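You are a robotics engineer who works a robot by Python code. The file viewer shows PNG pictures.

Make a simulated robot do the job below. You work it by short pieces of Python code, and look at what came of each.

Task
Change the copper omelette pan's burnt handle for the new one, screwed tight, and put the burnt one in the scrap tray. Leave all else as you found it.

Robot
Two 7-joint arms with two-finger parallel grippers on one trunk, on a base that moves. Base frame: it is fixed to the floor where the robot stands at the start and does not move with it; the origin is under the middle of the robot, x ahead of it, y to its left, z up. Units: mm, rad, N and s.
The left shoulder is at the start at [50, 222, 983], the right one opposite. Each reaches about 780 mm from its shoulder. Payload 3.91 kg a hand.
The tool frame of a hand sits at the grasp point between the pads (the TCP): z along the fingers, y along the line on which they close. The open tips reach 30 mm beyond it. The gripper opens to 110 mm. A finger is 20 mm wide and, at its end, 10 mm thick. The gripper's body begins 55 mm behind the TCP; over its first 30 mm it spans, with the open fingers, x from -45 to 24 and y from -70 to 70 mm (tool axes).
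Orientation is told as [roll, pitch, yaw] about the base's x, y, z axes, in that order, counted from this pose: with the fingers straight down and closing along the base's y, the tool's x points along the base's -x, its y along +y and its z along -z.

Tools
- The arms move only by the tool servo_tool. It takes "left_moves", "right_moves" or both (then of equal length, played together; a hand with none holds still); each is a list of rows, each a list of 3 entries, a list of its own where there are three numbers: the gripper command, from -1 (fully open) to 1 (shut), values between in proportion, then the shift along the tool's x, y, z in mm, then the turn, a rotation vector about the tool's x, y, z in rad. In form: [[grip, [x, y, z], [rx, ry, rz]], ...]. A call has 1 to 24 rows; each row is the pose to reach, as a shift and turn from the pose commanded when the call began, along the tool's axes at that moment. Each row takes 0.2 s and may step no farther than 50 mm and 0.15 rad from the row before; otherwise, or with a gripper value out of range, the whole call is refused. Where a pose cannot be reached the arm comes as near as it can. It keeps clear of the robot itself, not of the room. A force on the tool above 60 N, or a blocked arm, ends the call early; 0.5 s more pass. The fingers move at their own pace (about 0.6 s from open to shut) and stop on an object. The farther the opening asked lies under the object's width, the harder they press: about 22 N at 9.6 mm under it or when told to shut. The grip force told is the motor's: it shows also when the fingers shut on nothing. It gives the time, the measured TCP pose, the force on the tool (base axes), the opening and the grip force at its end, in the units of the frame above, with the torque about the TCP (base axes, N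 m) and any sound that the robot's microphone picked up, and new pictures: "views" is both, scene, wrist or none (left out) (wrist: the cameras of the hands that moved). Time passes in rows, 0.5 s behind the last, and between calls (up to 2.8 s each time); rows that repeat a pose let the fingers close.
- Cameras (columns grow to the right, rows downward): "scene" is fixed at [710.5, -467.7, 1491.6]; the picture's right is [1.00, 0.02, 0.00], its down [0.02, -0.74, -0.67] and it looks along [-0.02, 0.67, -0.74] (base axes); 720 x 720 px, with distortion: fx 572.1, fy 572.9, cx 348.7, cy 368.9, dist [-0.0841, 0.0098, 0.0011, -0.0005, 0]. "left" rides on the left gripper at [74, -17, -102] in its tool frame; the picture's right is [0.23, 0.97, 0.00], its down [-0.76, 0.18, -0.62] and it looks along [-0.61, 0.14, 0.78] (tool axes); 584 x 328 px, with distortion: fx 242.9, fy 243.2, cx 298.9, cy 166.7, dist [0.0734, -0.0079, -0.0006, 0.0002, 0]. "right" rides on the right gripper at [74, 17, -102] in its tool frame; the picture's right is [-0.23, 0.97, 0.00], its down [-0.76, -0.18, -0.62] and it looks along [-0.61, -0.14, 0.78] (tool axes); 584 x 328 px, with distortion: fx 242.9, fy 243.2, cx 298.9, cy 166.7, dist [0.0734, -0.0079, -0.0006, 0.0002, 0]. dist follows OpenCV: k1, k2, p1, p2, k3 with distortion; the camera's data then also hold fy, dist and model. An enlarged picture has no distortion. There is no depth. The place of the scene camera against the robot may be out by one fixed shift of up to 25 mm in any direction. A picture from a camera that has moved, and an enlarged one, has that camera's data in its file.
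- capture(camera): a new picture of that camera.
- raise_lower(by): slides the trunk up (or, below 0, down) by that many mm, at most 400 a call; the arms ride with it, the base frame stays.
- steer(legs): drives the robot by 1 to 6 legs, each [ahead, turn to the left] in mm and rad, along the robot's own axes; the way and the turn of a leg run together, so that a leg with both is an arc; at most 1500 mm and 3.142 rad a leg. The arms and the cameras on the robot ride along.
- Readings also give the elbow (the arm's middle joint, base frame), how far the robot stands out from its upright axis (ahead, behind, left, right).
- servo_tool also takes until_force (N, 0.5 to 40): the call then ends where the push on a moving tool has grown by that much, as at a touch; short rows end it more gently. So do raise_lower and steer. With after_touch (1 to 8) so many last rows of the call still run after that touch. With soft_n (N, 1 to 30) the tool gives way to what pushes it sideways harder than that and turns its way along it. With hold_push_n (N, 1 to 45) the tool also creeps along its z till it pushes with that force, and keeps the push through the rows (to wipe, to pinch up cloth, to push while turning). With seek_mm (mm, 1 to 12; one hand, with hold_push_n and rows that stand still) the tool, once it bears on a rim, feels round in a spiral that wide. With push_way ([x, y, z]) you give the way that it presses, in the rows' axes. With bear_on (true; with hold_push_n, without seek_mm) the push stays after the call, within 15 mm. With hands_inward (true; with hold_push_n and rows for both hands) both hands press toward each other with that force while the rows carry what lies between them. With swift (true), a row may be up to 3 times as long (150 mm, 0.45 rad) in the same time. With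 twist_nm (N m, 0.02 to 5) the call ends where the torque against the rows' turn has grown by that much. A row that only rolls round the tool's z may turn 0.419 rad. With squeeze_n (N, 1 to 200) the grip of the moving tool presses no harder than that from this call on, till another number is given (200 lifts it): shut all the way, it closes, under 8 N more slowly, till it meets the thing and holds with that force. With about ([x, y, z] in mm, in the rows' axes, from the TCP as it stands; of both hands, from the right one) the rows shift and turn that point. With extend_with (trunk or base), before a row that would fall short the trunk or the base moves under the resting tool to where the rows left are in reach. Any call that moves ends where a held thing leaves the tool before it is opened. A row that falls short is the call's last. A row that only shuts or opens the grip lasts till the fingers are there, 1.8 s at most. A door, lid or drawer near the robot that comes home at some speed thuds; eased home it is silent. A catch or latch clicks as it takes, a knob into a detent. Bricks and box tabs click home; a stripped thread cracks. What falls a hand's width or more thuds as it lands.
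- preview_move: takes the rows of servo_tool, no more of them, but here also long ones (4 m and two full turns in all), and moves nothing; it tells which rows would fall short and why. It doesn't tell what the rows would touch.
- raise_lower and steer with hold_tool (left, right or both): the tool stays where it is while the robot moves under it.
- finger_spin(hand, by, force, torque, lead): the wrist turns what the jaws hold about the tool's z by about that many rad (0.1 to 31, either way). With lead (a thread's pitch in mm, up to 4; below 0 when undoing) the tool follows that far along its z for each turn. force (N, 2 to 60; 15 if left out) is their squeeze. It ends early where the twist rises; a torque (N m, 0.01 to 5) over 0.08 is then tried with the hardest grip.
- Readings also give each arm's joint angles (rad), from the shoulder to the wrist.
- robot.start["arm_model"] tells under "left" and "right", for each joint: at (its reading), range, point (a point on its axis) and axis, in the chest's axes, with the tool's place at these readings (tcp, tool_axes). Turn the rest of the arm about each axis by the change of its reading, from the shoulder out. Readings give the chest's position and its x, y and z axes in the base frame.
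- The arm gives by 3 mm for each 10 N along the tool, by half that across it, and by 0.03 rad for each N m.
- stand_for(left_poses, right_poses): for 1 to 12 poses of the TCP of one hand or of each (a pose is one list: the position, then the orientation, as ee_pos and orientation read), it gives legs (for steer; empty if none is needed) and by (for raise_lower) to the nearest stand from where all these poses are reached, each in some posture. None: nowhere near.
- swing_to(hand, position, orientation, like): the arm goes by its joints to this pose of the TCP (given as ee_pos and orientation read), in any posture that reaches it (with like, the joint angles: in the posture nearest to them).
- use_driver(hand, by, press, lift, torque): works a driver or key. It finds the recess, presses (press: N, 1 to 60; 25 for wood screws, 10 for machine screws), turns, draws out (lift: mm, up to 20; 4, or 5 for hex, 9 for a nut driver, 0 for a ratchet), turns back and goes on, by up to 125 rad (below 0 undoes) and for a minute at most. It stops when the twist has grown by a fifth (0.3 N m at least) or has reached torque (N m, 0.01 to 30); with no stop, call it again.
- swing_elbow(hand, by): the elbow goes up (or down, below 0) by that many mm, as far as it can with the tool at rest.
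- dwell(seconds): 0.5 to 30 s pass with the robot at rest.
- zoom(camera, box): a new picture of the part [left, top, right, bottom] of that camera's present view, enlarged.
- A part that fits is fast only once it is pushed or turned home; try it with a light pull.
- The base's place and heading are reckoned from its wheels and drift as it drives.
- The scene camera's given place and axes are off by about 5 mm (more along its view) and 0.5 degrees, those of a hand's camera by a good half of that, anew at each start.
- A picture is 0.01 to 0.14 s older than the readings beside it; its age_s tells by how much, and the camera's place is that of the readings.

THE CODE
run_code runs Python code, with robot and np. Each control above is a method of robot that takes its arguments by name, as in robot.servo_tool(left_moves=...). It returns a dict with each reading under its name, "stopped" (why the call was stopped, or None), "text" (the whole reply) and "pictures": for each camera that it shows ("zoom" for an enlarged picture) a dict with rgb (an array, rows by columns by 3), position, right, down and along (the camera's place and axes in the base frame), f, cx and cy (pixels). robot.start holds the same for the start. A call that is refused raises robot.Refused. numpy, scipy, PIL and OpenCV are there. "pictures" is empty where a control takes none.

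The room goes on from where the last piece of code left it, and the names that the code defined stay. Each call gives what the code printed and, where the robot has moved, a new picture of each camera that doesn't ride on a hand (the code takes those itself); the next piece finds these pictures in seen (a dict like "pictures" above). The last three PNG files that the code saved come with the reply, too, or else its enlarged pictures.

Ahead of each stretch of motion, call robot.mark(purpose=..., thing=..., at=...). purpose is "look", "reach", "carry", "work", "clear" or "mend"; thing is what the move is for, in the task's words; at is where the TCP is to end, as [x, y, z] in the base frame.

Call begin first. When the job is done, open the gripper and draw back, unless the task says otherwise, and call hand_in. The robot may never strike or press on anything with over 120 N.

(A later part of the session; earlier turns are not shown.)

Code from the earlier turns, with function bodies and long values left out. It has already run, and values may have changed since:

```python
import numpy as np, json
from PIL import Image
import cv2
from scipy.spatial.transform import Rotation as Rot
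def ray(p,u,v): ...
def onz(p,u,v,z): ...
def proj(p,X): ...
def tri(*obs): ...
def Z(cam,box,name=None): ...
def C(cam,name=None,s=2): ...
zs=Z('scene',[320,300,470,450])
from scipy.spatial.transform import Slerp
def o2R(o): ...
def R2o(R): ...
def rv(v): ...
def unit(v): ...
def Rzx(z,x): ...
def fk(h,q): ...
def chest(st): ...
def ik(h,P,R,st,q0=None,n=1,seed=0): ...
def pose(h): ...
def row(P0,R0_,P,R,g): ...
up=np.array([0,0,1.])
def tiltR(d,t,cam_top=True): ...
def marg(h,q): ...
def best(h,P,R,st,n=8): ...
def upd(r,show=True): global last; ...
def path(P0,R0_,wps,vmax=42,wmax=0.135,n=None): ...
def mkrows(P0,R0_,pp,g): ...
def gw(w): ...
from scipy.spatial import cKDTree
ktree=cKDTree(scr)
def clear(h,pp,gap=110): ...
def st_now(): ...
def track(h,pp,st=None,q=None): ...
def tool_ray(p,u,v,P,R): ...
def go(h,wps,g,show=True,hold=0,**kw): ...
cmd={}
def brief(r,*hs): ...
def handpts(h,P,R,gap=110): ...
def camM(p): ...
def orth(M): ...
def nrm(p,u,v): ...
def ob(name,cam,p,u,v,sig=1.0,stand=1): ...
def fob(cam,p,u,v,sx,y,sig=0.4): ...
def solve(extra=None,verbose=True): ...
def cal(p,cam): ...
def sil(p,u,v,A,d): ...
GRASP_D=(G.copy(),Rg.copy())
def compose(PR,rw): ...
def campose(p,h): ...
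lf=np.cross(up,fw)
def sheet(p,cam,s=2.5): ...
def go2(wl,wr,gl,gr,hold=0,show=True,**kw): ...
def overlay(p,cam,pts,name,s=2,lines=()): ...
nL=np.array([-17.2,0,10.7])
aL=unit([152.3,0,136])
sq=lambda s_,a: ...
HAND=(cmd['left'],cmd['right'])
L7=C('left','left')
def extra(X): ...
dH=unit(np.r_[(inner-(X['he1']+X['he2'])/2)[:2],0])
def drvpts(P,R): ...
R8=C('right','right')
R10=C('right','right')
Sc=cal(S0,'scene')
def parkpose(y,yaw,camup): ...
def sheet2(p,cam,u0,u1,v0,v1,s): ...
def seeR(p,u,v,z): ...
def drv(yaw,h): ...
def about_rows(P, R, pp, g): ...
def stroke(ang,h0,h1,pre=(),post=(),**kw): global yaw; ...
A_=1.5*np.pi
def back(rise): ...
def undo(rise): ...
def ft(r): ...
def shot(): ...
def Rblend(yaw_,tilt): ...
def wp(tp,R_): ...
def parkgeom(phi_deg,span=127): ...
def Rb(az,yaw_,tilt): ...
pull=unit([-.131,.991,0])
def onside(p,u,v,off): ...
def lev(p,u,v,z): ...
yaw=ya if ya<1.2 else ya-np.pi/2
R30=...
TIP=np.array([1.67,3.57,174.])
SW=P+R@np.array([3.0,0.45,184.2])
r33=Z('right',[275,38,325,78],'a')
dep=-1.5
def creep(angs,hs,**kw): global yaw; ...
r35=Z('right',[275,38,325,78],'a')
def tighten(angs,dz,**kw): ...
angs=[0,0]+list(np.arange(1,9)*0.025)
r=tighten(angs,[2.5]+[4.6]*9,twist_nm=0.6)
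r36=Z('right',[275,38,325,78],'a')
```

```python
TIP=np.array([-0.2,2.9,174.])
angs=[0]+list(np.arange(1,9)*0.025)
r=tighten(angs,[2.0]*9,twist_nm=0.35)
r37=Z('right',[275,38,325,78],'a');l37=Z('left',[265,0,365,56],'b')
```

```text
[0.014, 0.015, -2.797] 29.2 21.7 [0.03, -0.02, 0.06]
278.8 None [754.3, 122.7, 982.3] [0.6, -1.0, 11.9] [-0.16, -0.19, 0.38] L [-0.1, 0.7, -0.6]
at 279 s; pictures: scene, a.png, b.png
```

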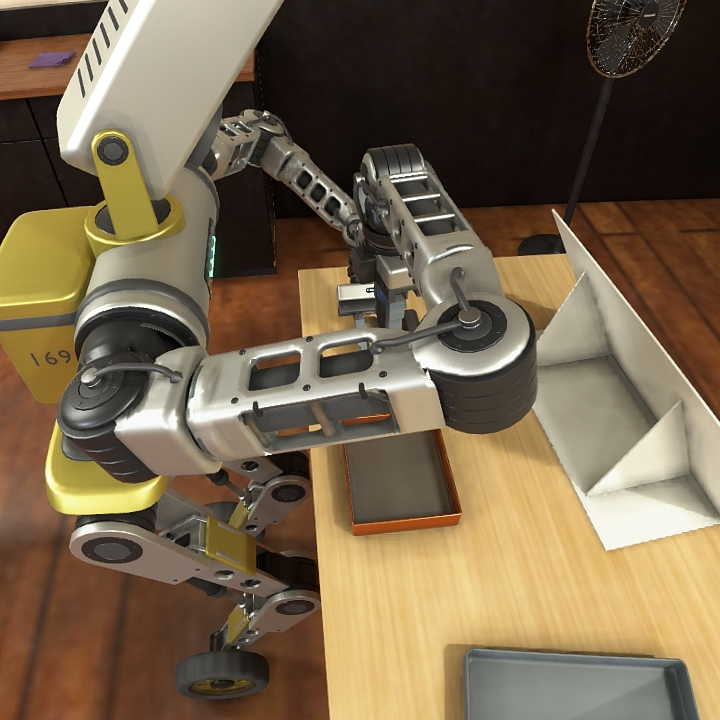

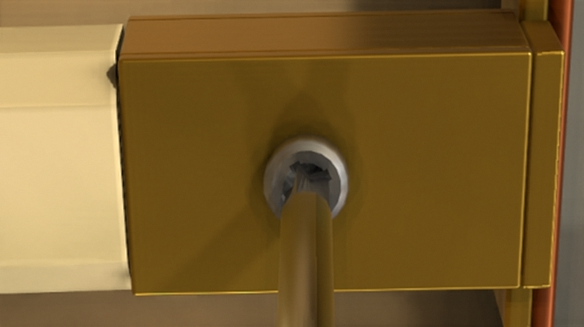

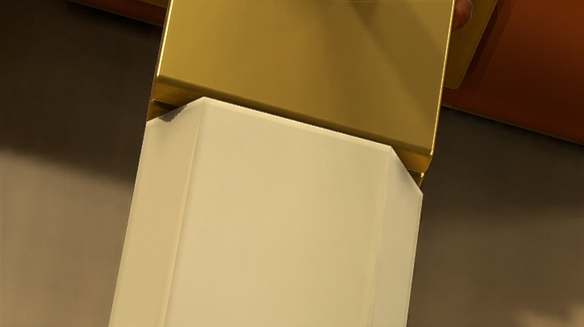

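```python
def crop(p,cx,cy,s=6,h=48): 
    a=p['rgb'][cy-h:cy+h,cx-h:cx+h].astype(float);a=np.clip((a/255)**0.6*300,0,255).astype(np.uint8);return np.array(Image.fromarray(a).resize((2*h*4,2*h*4),Image.BICUBIC))
Image.fromarray(np.vstack([np.hstack([crop(r33,312,152),crop(r35,310,156)]),np.hstack([crop(r36,309,171),crop(r37,306,180)])])).save('a.png')
R37=C('right');Image.fromarray(np.hstack([np.array(Image.fromarray(p['rgb'][40:220,230:380]).resize((600,720),Image.LANCZOS)) for p in (R30,R37)])).save('b.png')
```

```text
at 279 s; pictures: a.png, b.png
```

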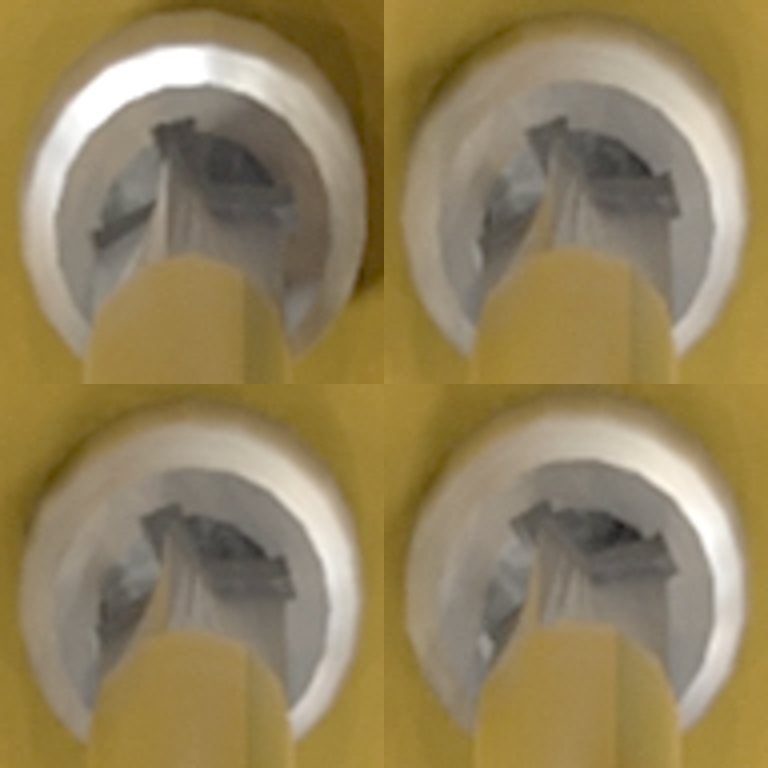

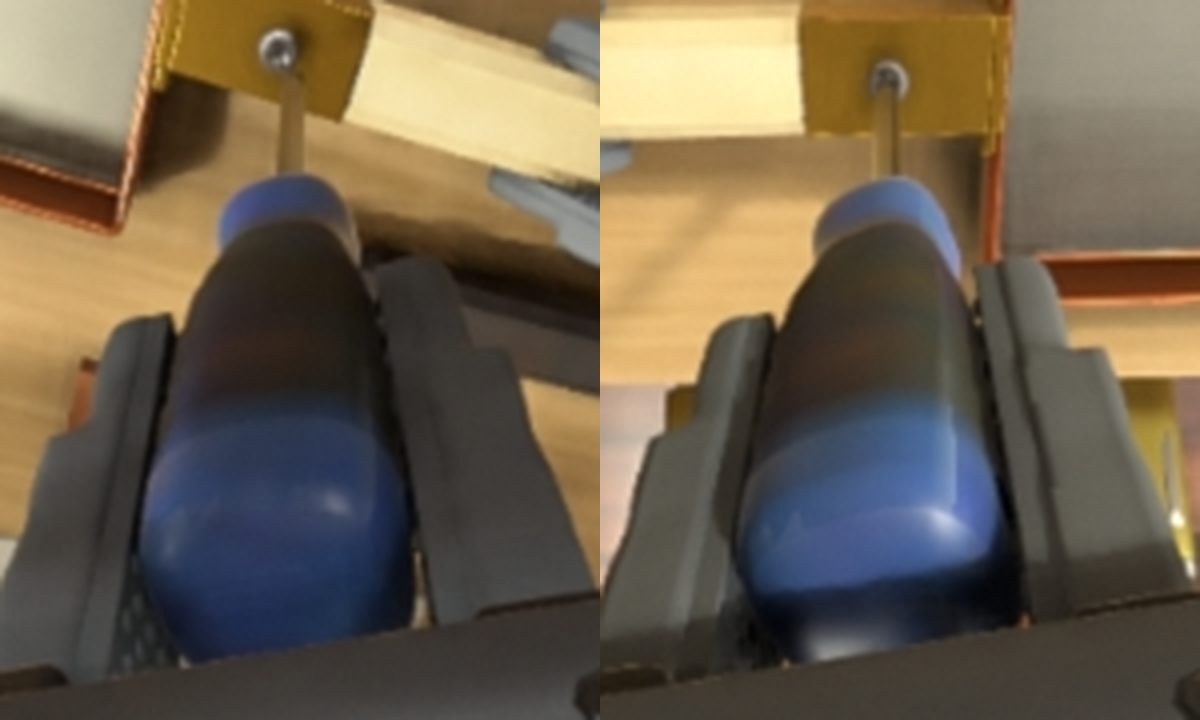

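```python
TIP=np.array([-1.4,2.4,174.])
angs=list(np.arange(1,9)*0.03)+[0.24]*2
r=tighten(angs,[0.0]*10,twist_nm=0.3);print(r.get('right_mean force'))
r38=Z('right',[275,38,325,78],'c');R38=C('right')
Image.fromarray(np.hstack([crop(r37,306,180),crop(r38,304,185)])).save('a.png')
Image.fromarray(np.hstack([np.array(Image.fromarray(p['rgb'][40:220,230:380]).resize((375,450),Image.LANCZOS)) for p in (R8,R10,R38)])).save('b.png')
```

```text
[0.01, 0.016, -2.892] 29.3 21.3 [0.01, -0.08, 0.0]
280.2 stopped in row 5 (right hand): the torque grew by the amount asked; the commanded pose is now the measured one [754.6, 122.3, 982.1] [0.1, 0.8, -0.9] [-0.03, 0.04, 0.07] L [0.1, -0.1, -1.0]
None
at 280 s; pictures: scene, c.png, a.png, b.png
```

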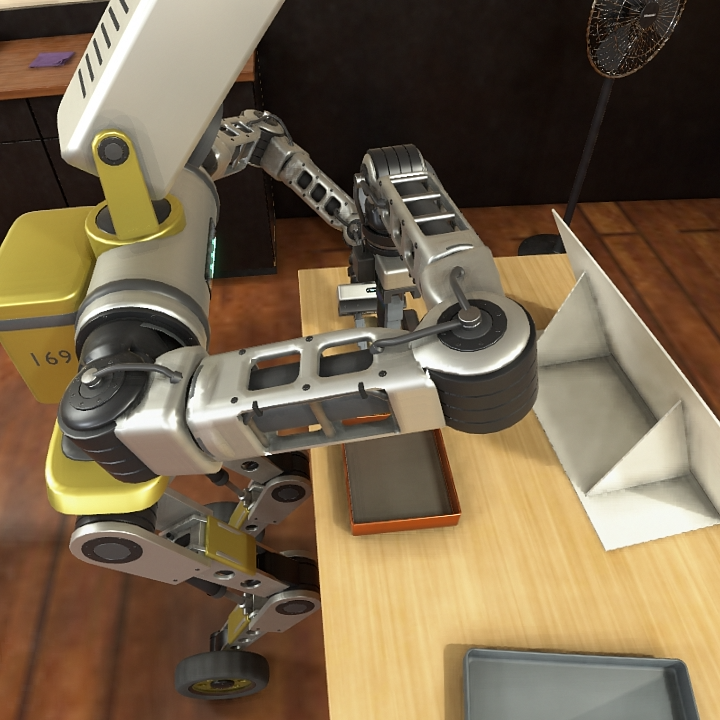

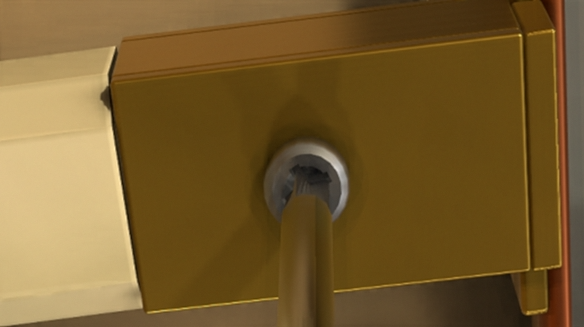

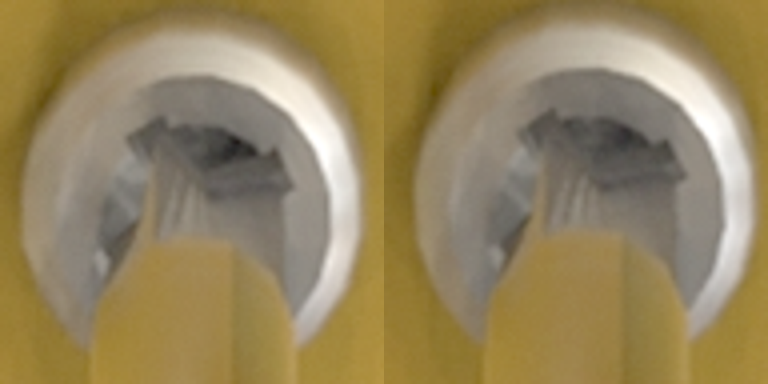

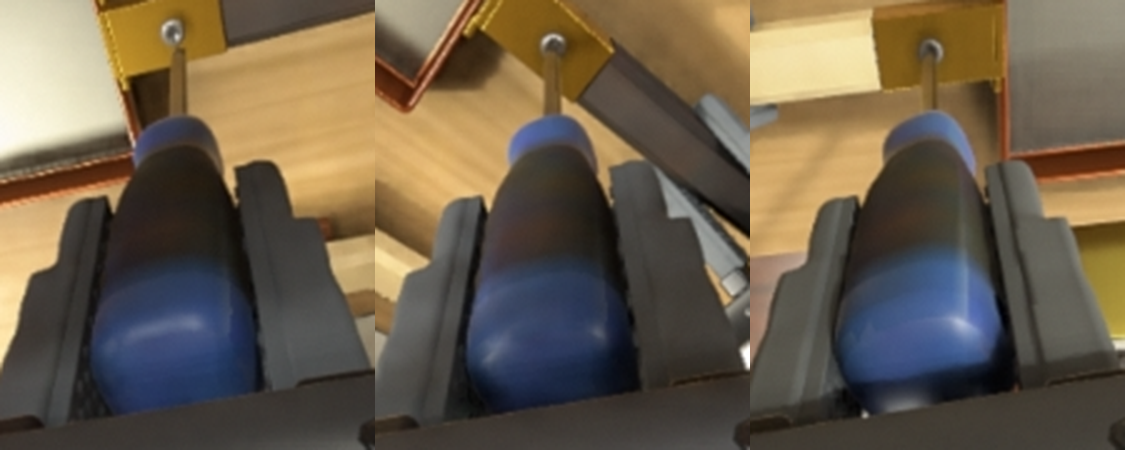

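```python
Pm,Rm=pose('right');Pc,Rc=campose(r38,'right');P=(Pm+Pc)/2;R=Rm;cmd['right']=(P,R)
Pl,Rl=cmd['left']
robot.mark(purpose='clear',thing='screwdriver',at=(P+up*28).tolist())
pr=[(P+up*h,R) for h in (5,14,23,28,28,28)]
pl=[(Pl+pull*d,Rl) for d in (0,0,0.8,1.8,2.8,2.8)]
r=upd(robot.servo_tool(left_moves=mkrows(Pl,Rl,pl,1),right_moves=mkrows(P,R,pr,1)),False);cmd['left']=pl[-1];cmd['right']=pr[-1];brief(r,'left','right')
r39=Z('right',[275,25,325,75],'a');l39=Z('left',[265,0,365,56],'b');s39=Z('scene',[330,380,480,550],'c')
```

```text
t 281.7 stopped None
left [742.7, 224.7, 807.4] [0.002, 0.882, 1.714] F [0.4, -3.2, 0.2] T [-0.01, 0.0, 0.01] gap 29.0 gf 22.2 q [0.791, 1.157, -1.309, 2.091, -1.307, 0.702, -1.052] el [517.8, 560.9, 1006.9]
right [752.9, 121.3, 1010.2] [0.008, 0.02, -2.893] F [0.2, -0.1, -1.0] T [0.0, 0.0, -0.01] gap 29.3 gf 21.5 q [1.887, 0.215, -1.531, 1.88, -1.264, 1.587, 1.564] el [798.4, -161.3, 1193.9]
{"left joints allow a turn about the tool's z of": [1.92, -4.887], "right joints allow a turn about the tool's z of": [2.443, -4.538]}
at 282 s; pictures: scene, a.png, b.png, c.png
```

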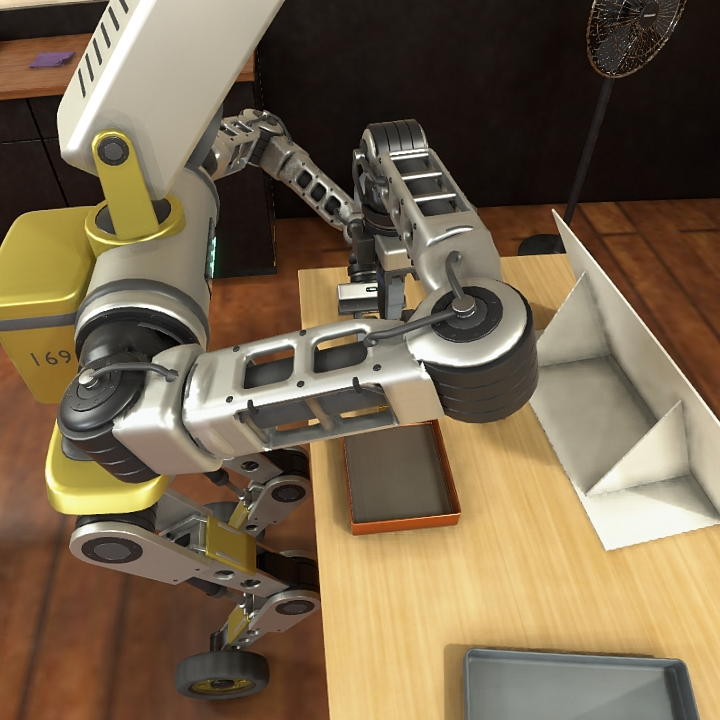

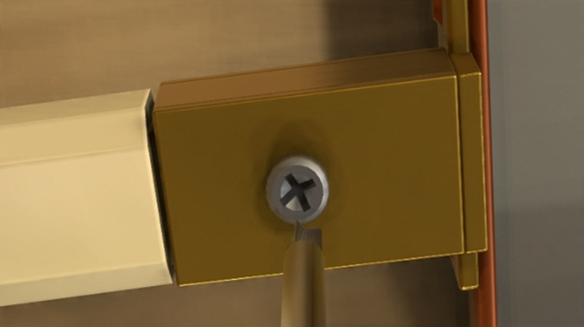

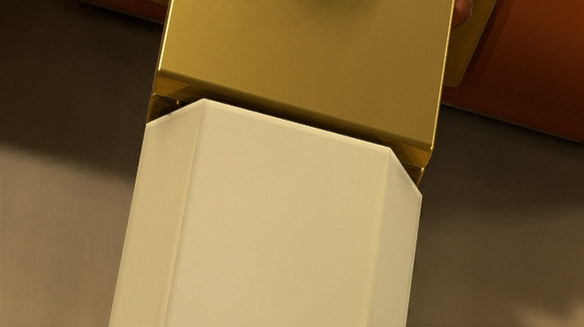

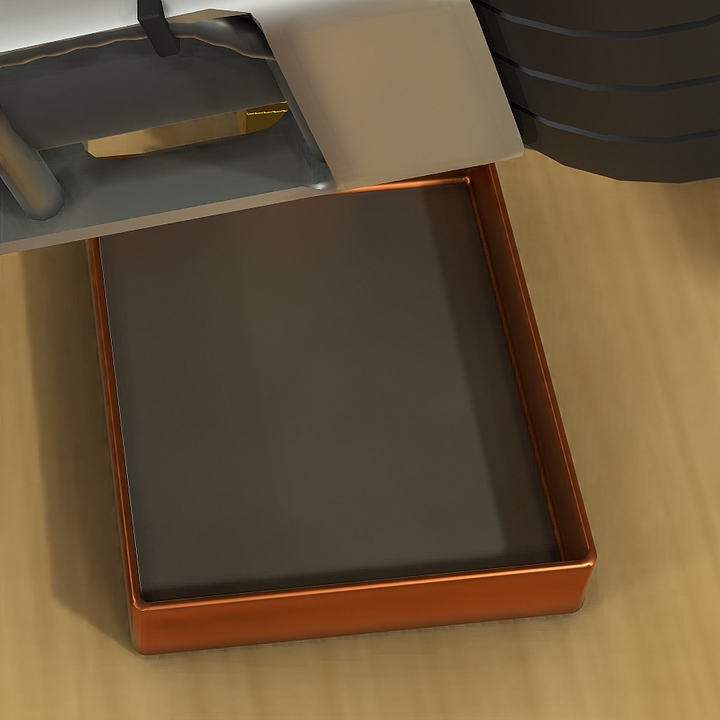

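```python
(PHL_,RHL_),(PHR_,RHR_)=HAND
dR=rv([-0.015,-0.029,0])@rv([0,0,-0.26]);nk=np.array([-1.5,0,71.]);nk2=np.array([-0.9,0.5,72.])
RHR3=RHR_@dR.T;PHR3=PHR_+RHR_@nk-RHR3@nk2
Pl,Rl=cmd['left'];Pr,Rr=cmd['right'];Pl1=Pl-pull*1.6
preHL=PHL_-RHL_[:,2]*48
y1=R2o(Rr)[2];y2=-0.12
def Rt(yw,t): return rv(np.cross(lf,up)*t)@o2R([0,0,yw])
wr=[(Pr+[2,2,8],Rt(y1+(y2-y1)*.3,0.05)),(np.array([768,132,1028.]),Rt(y1+(y2-y1)*.68,0.40)),(PHR3,RHR3)]
wl=[(Pl1+up*30+pull*12,Rl),(np.array([745,292,935.]),tiltR(dH,np.radians(62))),(preHL+[-3,14,6],RHL_),(preHL,RHL_)]
pr=path(Pr,Rr,wr,wmax=0.147,n=21);print(len(pr))
pl=[(Pl1,Rl)]*3+path(Pl1,Rl,wl,n=len(pr)-5);pl+=[pl[-1]]*2
print([int(cKDTree(handpts('left',*a,52)).query(np.r_[drvpts(*b),handpts('right',*b,30)])[0].min()) for a,b in zip(pl,pr)])
gl=[1,1]+[gw(52)]*(len(pl)-2)
lm=mkrows(Pl,Rl,pl,gl);rm=mkrows(Pr,Rr,pr,1);pv=robot.preview_move(left_moves=lm,right_moves=rm)['text'];print(len(lm),pv)
```

```text
21
[87, 86, 85, 82, 81, 83, 83, 86, 90, 93, 95, 95, 94, 93, 88, 78, 69, 59, 46, 39, 36]
21 every row is in reach
at 282 s; pictures: scene
```

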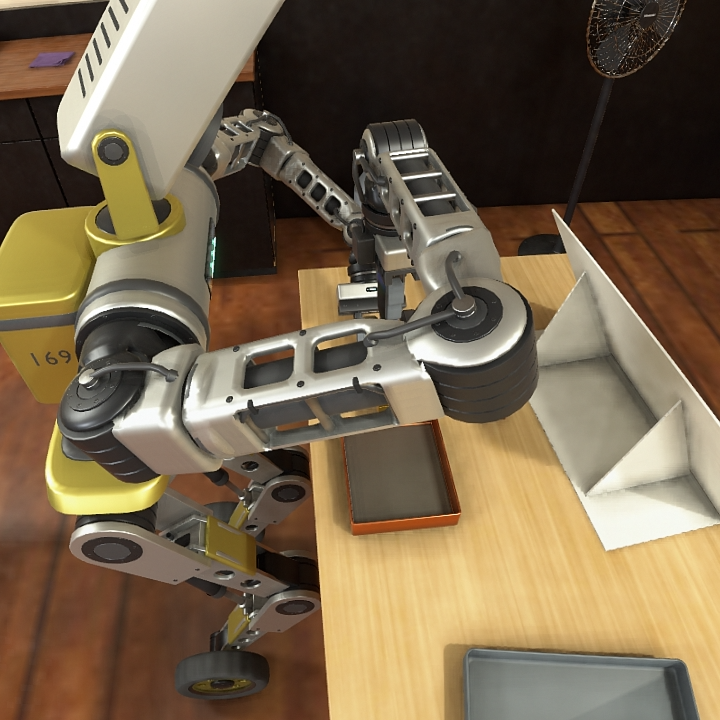

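```python
pl=[(Pl1,Rl)]*5+path(Pl1,Rl,wl,n=len(pr)-6);pl+=[pl[-1]]
print([int(cKDTree(handpts('left',*a,52)).query(np.r_[drvpts(*b),handpts('right',*b,30)])[0].min()) for a,b in zip(pl,pr)])
lm=mkrows(Pl,Rl,pl,gl);pv=robot.preview_move(left_moves=lm,right_moves=rm)['text'];print(len(lm),pv)
if 'every' in pv:
    robot.mark(purpose='carry',thing='screwdriver',at=PHR3.tolist())
    r=upd(robot.servo_tool(left_moves=lm,right_moves=rm),False);cmd['left']=pl[-1];cmd['right']=pr[-1];brief(r,'left','right')
    L40=C('left','left');R40=C('right','right');r40=Z('right',[0,20,230,150],'a')
```

```text
[87, 86, 85, 84, 83, 80, 72, 67, 67, 71, 76, 81, 84, 82, 77, 74, 72, 66, 55, 39, 36]
21 every row is in reach
t 286.3 stopped None
left [763.5, 262.2, 1017.1] [0.015, 1.36, 1.723] F [0.0, 0.5, -0.6] T [-0.04, 0.02, 0.03] gap 52.0 gf 0.2 q [0.869, 1.363, -0.962, 2.084, -0.422, 0.909, -1.407] el [479.7, 575.1, 1064.1]
right [783.1, 148.9, 1029.9] [0.924, 0.226, 0.008] F [0.7, 1.0, -0.5] T [-0.02, 0.0, 0.01] gap 29.3 gf 22.1 q [1.283, 0.59, -1.114, 2.072, -1.461, 1.012, -1.506] el [783.6, -268.2, 1039.7]
{"left joints allow a turn about the tool's z of": [2.269, -4.538], "right joints allow a turn about the tool's z of": [4.538, -1.396]}
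at 286 s; pictures: scene, left.png, right.png, a.png
```

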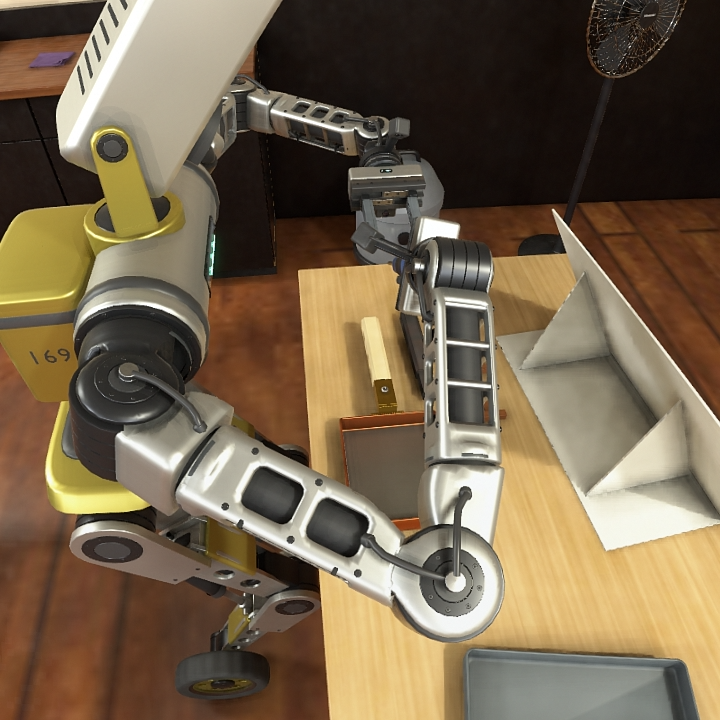

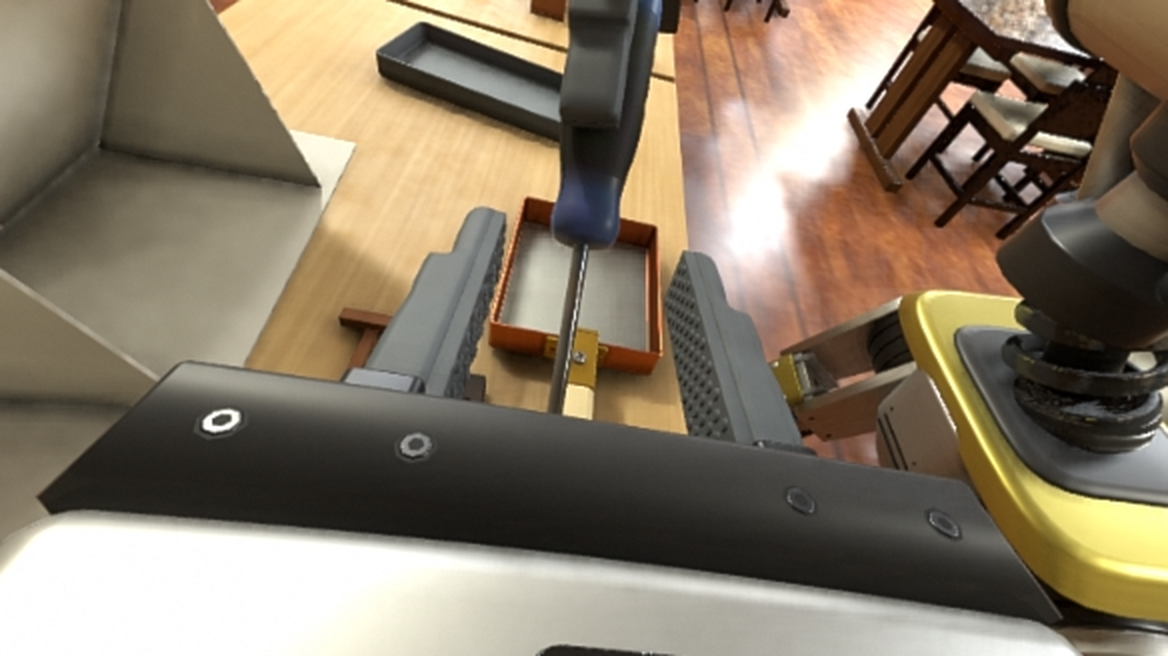

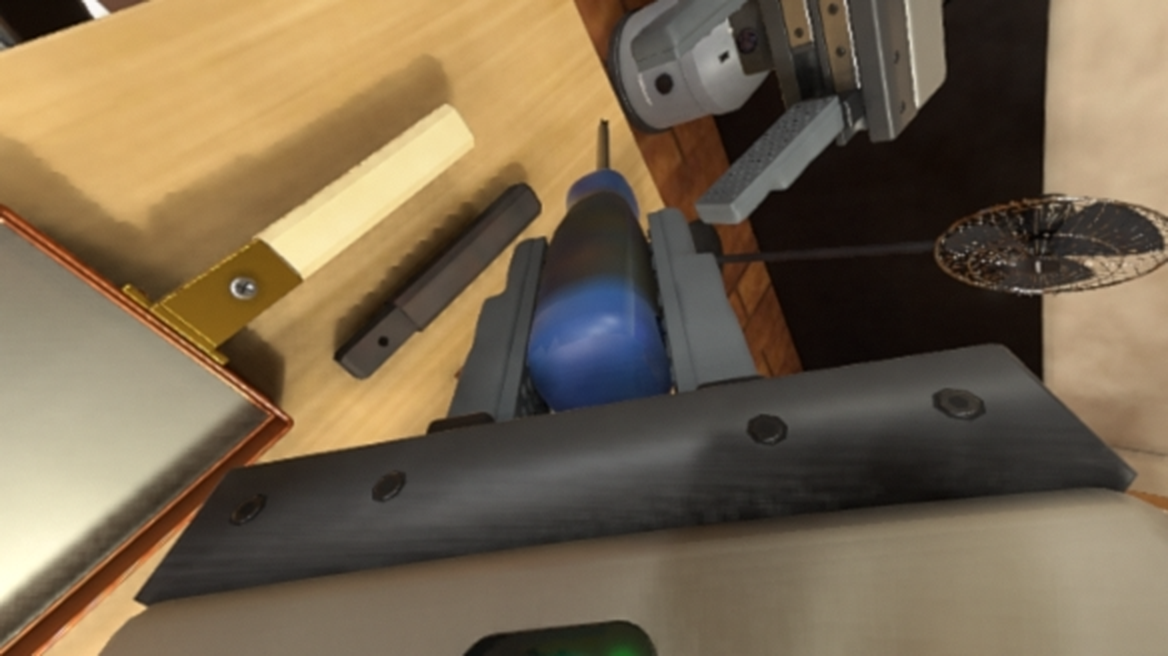

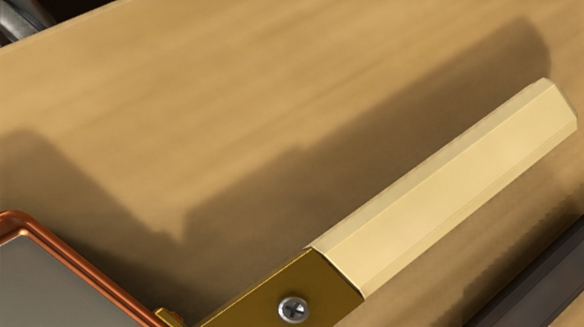

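```python
s40=Z('scene',[362,365,412,415],'a')
l40=Z('left',[225,20,375,215]);Pc,Rc=campose(l40,'left')
pts=[Pc+Rc@(nL+aL*s_+[0,0,48]) for s_ in (-60,-30,0,20,60,90)]
overlay(l40,'left',pts,'b')
r40b=Z('right',[150,80,290,200],'c')
print(Pc,cmd['left'][0],campose(r40b,'right')[0],cmd['right'][0])
```

```text
[ 764.27  263.41 1015.82] [ 764.07  261.5  1017.18] [ 781.44  147.23 1028.9 ] [ 782.78  151.07 1030.62]
at 286 s; pictures: a.png, b.png, c.png
```

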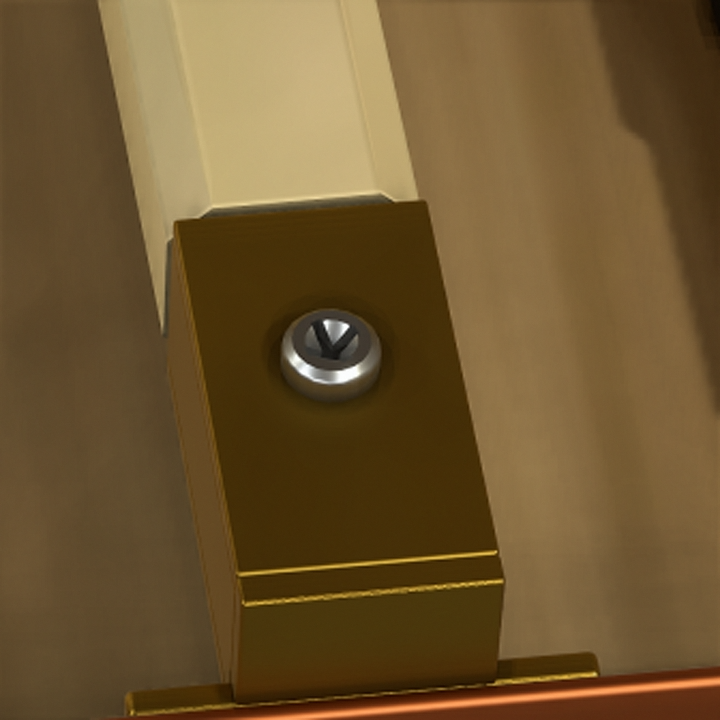

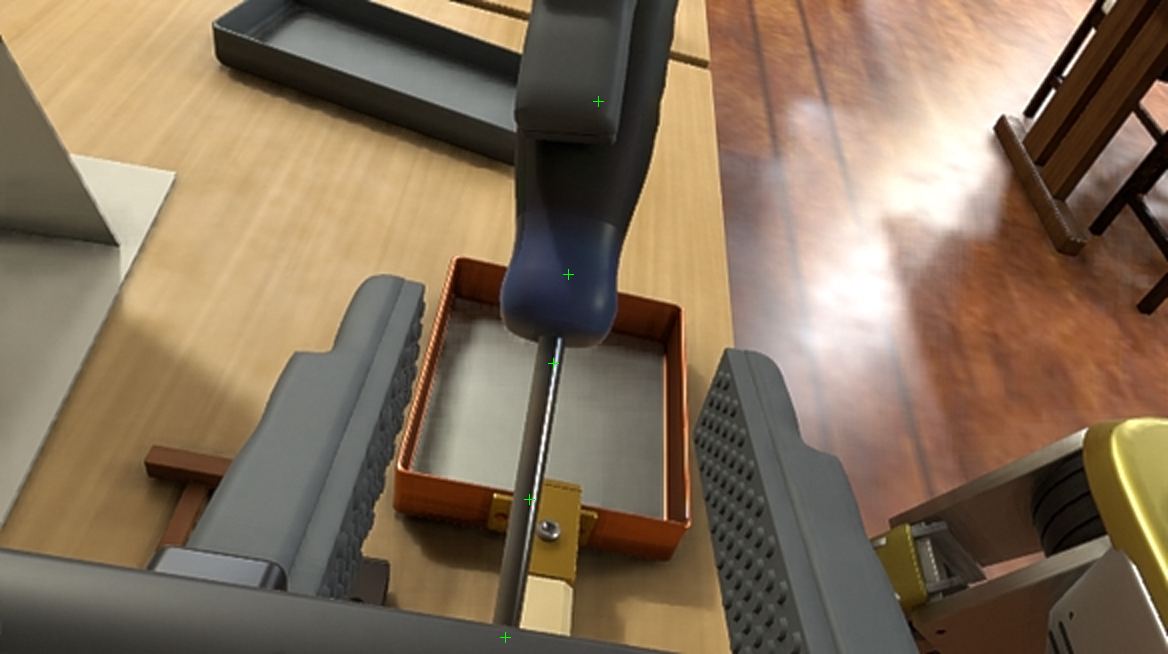

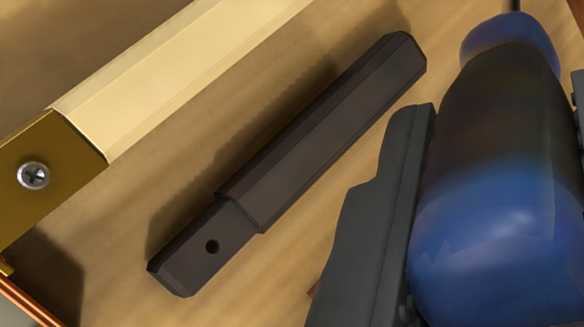

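```python
s41=Z('scene',[320,300,470,450]);s42=Z('scene',[330,380,480,550])
a=np.hstack([zs['rgb'][60:580,170:420],s41['rgb'][60:580,170:420]]);Image.fromarray(a).resize((1000,1040),Image.LANCZOS).save('a.png')
def shift(a,b): 
    g=lambda x:cv2.cvtColor(x,cv2.COLOR_RGB2GRAY).astype(np.float32)
    return cv2.phaseCorrelate(g(a),g(b),cv2.createHanningWindow(a.shape[1::-1],cv2.CV_32F))
print('pan corner since the tug',shift(s39['rgb'][520:700,80:240],s42['rgb'][520:700,80:240]))
r41=Z('right',[105,105,175,165],'b')
```

```text
pan corner since the tug ((66.072764772673, 36.54062846095306), 0.17603829046090444)
at 286 s; pictures: a.png, b.png
```

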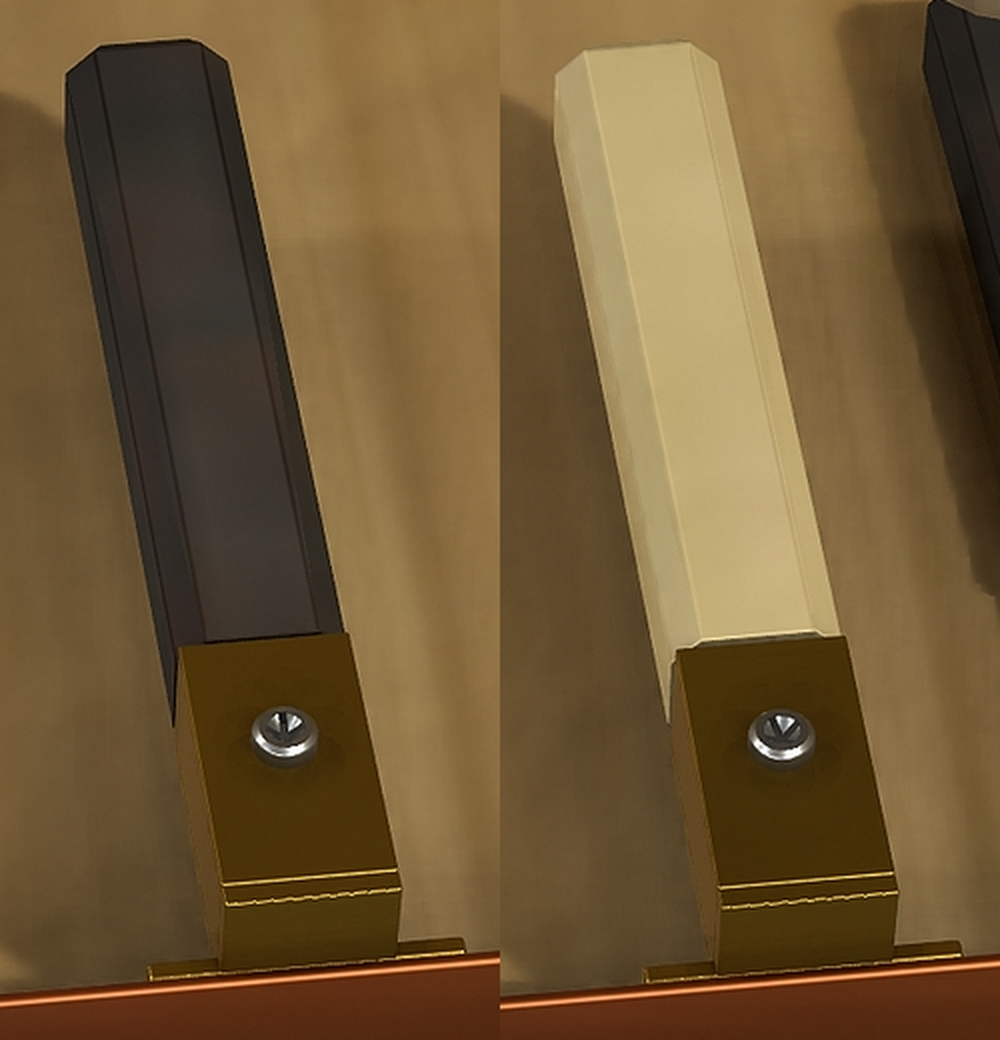

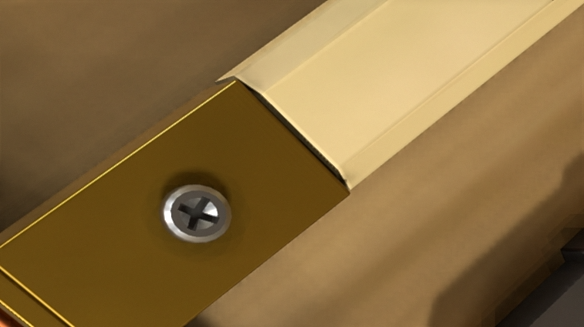

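```python
l40c=cal(l40,'left');Pc,Rc=campose(l40,'left')
dlt=RHL_.T@np.array([-0.3,-4.3,-0.5]);print(dlt)
A0=nL+[0,0,48]+dlt;nrm2=np.cross([0,1,0],aL)
for u,v in [(550,340),(506,622),(559,300)]:
    o,w=tool_ray(l40c,u/2-.25,v/2-.25,Pc,Rc);q=o+w*((A0-o)@nrm2)/(w@nrm2);print((q-A0)@aL,q[1])
P,R=cmd['left'];PT=P+R@np.array([dlt[0],-1.0,48+dlt[2]])
robot.mark(purpose='reach',thing='screwdriver',at=PT.tolist())
pp=path(P,R,[(PT,R)],vmax=20);pp+=[pp[-1]]*2
r=upd(robot.servo_tool(left_moves=mkrows(P,R,pp,[gw(46)]*(len(pp)-1)+[1])),False);cmd['left']=pp[-1];brief(r,'left','right')
L41=C('left');Image.fromarray(np.hstack([np.array(Image.fromarray(p['rgb'][0:220,220:380]).resize((560,770),Image.LANCZOS)) for p in (L7,L41)])).save('a.png')
```

```text
[0.41 0.89 4.23]
2.436689336069472 -1.240346815910847
-60.20126075164953 -0.15651034375402162
11.682150306270495 -0.7937095138312475
t 288.3 stopped None
left [771.1, 210.6, 1007.2] [0.009, 1.359, 1.722] F [-1.2, -0.2, -0.7] T [-0.01, 0.06, 0.02] gap 26.0 gf 21.6 q [0.904, 1.223, -1.014, 2.14, -0.583, 0.761, -1.271] el [516.5, 568.2, 1042.2]
right [782.8, 149.0, 1030.2] [0.925, 0.222, 0.005] F [1.0, -0.4, -1.1] T [-0.01, -0.17, -0.14] gap 29.3 gf 22.1 q [1.286, 0.59, -1.114, 2.077, -1.468, 1.012, -1.496] el [785.7, -270.8, 1039.9]
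{'left_mean force': [-0.3, -0.1, 0.36], 'right_mean force': [0.02, 0.06, -0.86], "left joints allow a turn about the tool's z of": [2.269, -5.061]}
at 288 s; pictures: scene, a.png
```

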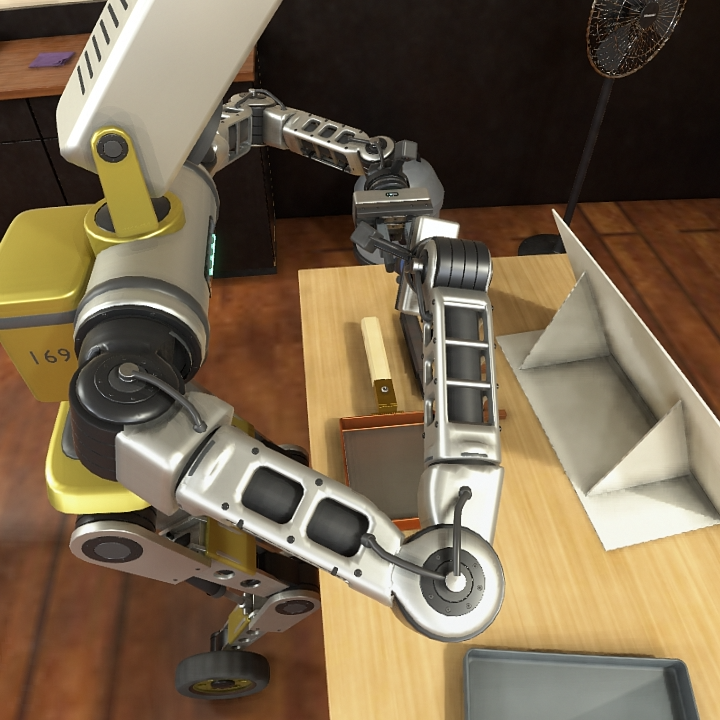

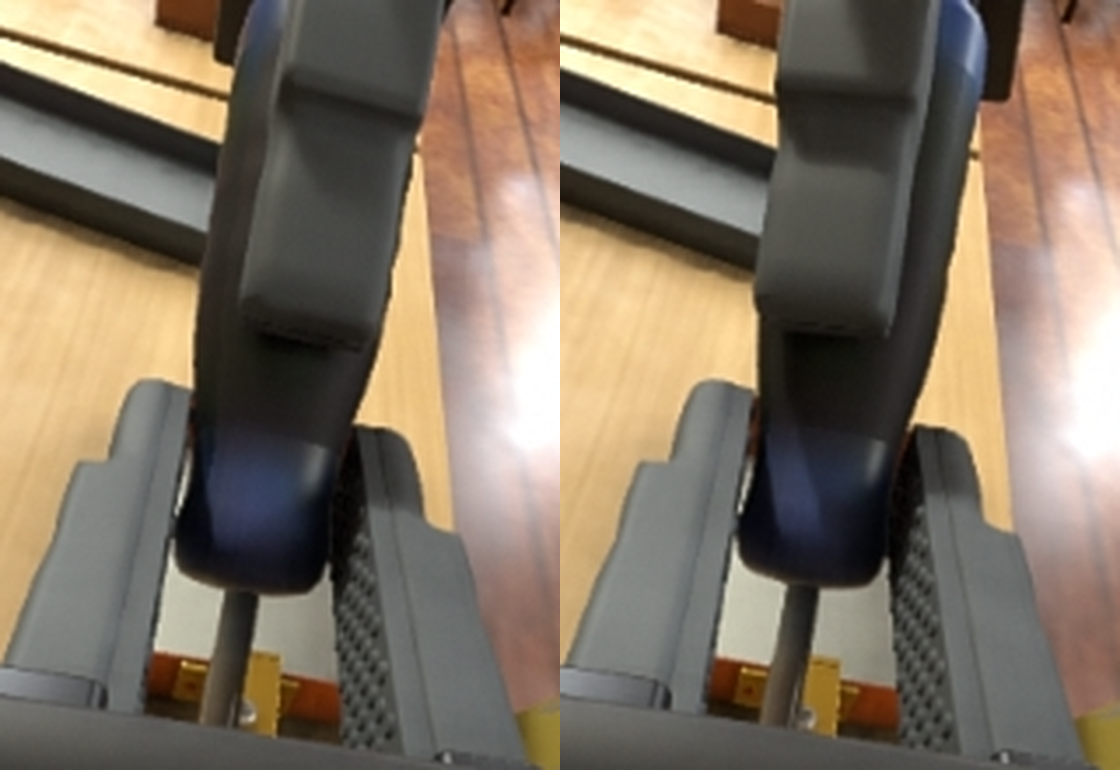

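```python
np.set_printoptions(precision=1)
c=cal(r40b,'right');sB=(onz(c,227,197,784.7)+onz(c,256,224,784.7))/2;bB=(onz(c,410,36,784.7)+onz(c,427,62,784.7))/2
print(sB,bB,onz(c,212,246,781));uB=unit(bB-sB);print(uB*100)
s27c=cal(seen['scene'],'scene')
L40c=cal(L40,'left');R8c=cal(R8,'right')
print('tray FL',tri((Sc,683,660),(L40c,377/2,52/2)),'NL',tri((Sc,468,650),(R8c,112/2,266/2)),'FR',tri((L40c,420/2,23/2),(R8c,140/2,480/2)))
GB=sB+uB*48;GB[2]=793.5;yB=np.arctan2(uB[1],uB[0])-np.pi;RB=o2R([0,0,yB]);print(GB,yB)
PD,RDv=np.array([1109.0,401.3,787.6]),GRASP_D[1]
Pl,Rl=cmd['left'];Pr,Rr=cmd['right']
sl=Slerp([0,1],Rot.from_matrix([Rl,RDv]))
wl=[(Pl-Rl[:,2]*25,Rl),(np.array([835,345,965.]),sl(.55).as_matrix()),(np.array([965,402,875.]),sl(.97).as_matrix()),(PD+[-28,-2,38],RDv),(PD+up*8,RDv)]
wr=[(Pr-Rr[:,2]*72,Rr),(np.array([805,105,1010.]),Rt(-0.55,0.55)),(np.array([818,195,895.]),Rt(-1.25,0.1)),(GB+up*42,RB)]
n=22
pl=[(Pl,Rl)]*4+path(Pl,Rl,wl,n=n-4,wmax=.14);pr=[(Pr,Rr)]*2+path(Pr,Rr,wr,n=n-2,wmax=.14);print(len(pl),len(pr))
dpts=lambda P,R:P+(nL[None]+np.linspace(-103,105,25)[:,None]*aL)@R.T
print('hands',[int(cKDTree(np.r_[handpts('left',*a,30),dpts(*a)]).query(handpts('right',*b,52))[0].min()) for a,b in zip(pl,pr)])
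print('sheet',clear('left',pl,30),[int(ktree.query(dpts(*a))[0].min()) for a in pl])
print('low',[int(dpts(*a)[:,2].min()) for a in pl])
lm=mkrows(Pl,Rl,pl,1);rm=mkrows(Pr,Rr,pr,gw(52));pv=robot.preview_move(left_moves=lm,right_moves=rm)['text'];print(pv)
```

```text
[820.3 187.1 784.7] [803.7 334.7 784.7] [826.8 166.  781. ]
[-11.2  99.4   0. ]
tray FL (array([1098.5, -266.5,  787.8]), [0.5, 0.5]) NL (array([ 848.2, -249.1,  777.3]), [0.1, 0.1]) FR (array([1101.1, -403. ,  776. ]), [1.5, 1.5])
[814.9 234.8 793.5] -1.4589246339098323
22 22
hands [19, 19, 23, 23, 24, 38, 49, 67, 88, 112, 136, 146, 159, 171, 168, 155, 113, 85, 76, 74, 86, 92]
sheet [195, 195, 195, 195, 196, 201, 198, 184, 172, 161, 154, 150, 150, 144, 133, 121, 108, 87, 61, 39, 29, 27] [252, 252, 252, 252, 250, 240, 218, 193, 167, 141, 116, 96, 83, 77, 78, 84, 91, 87, 83, 79, 75, 74]
low [926, 926, 926, 926, 932, 933, 933, 931, 927, 923, 918, 913, 905, 894, 879, 865, 851, 837, 824, 809, 787, 770]
every row is in reach
at 288 s; pictures: scene
```

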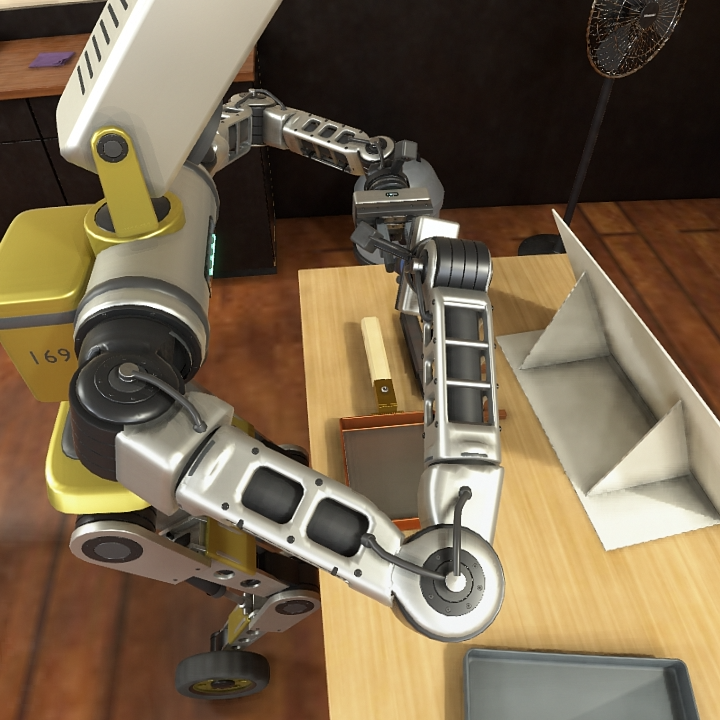

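```python
robot.mark(purpose='carry',thing='screwdriver',at=PD.tolist())
r=upd(robot.servo_tool(left_moves=lm,right_moves=rm),False);cmd['left']=pl[-1];cmd['right']=pr[-1];brief(r,'left','right')
L42=C('left','left');R42=C('right','right')
```

```text
t 293.4 stopped None
left [1108.3, 401.5, 793.9] [0.003, 0.785, -3.026] F [0.3, -0.5, 0.7] T [0.0, -0.02, 0.0] gap 26.0 gf 21.9 q [1.11, 0.412, -1.166, 0.777, -2.339, 0.674, 0.469] el [694.2, 420.2, 981.3]
right [813.0, 233.5, 834.5] [0.004, 0.0, -1.46] F [0.3, 0.4, 0.4] T [-0.01, -0.02, 0.0] gap 52.2 gf 0.0 q [1.419, -0.154, -1.644, 1.262, -1.703, 1.477, -0.115] el [794.0, -52.2, 1055.5]
{"left joints allow a turn about the tool's z of": [3.665, -2.967], "right joints allow a turn about the tool's z of": [3.142, -2.793]}
at 293 s; pictures: scene, left.png, right.png
```

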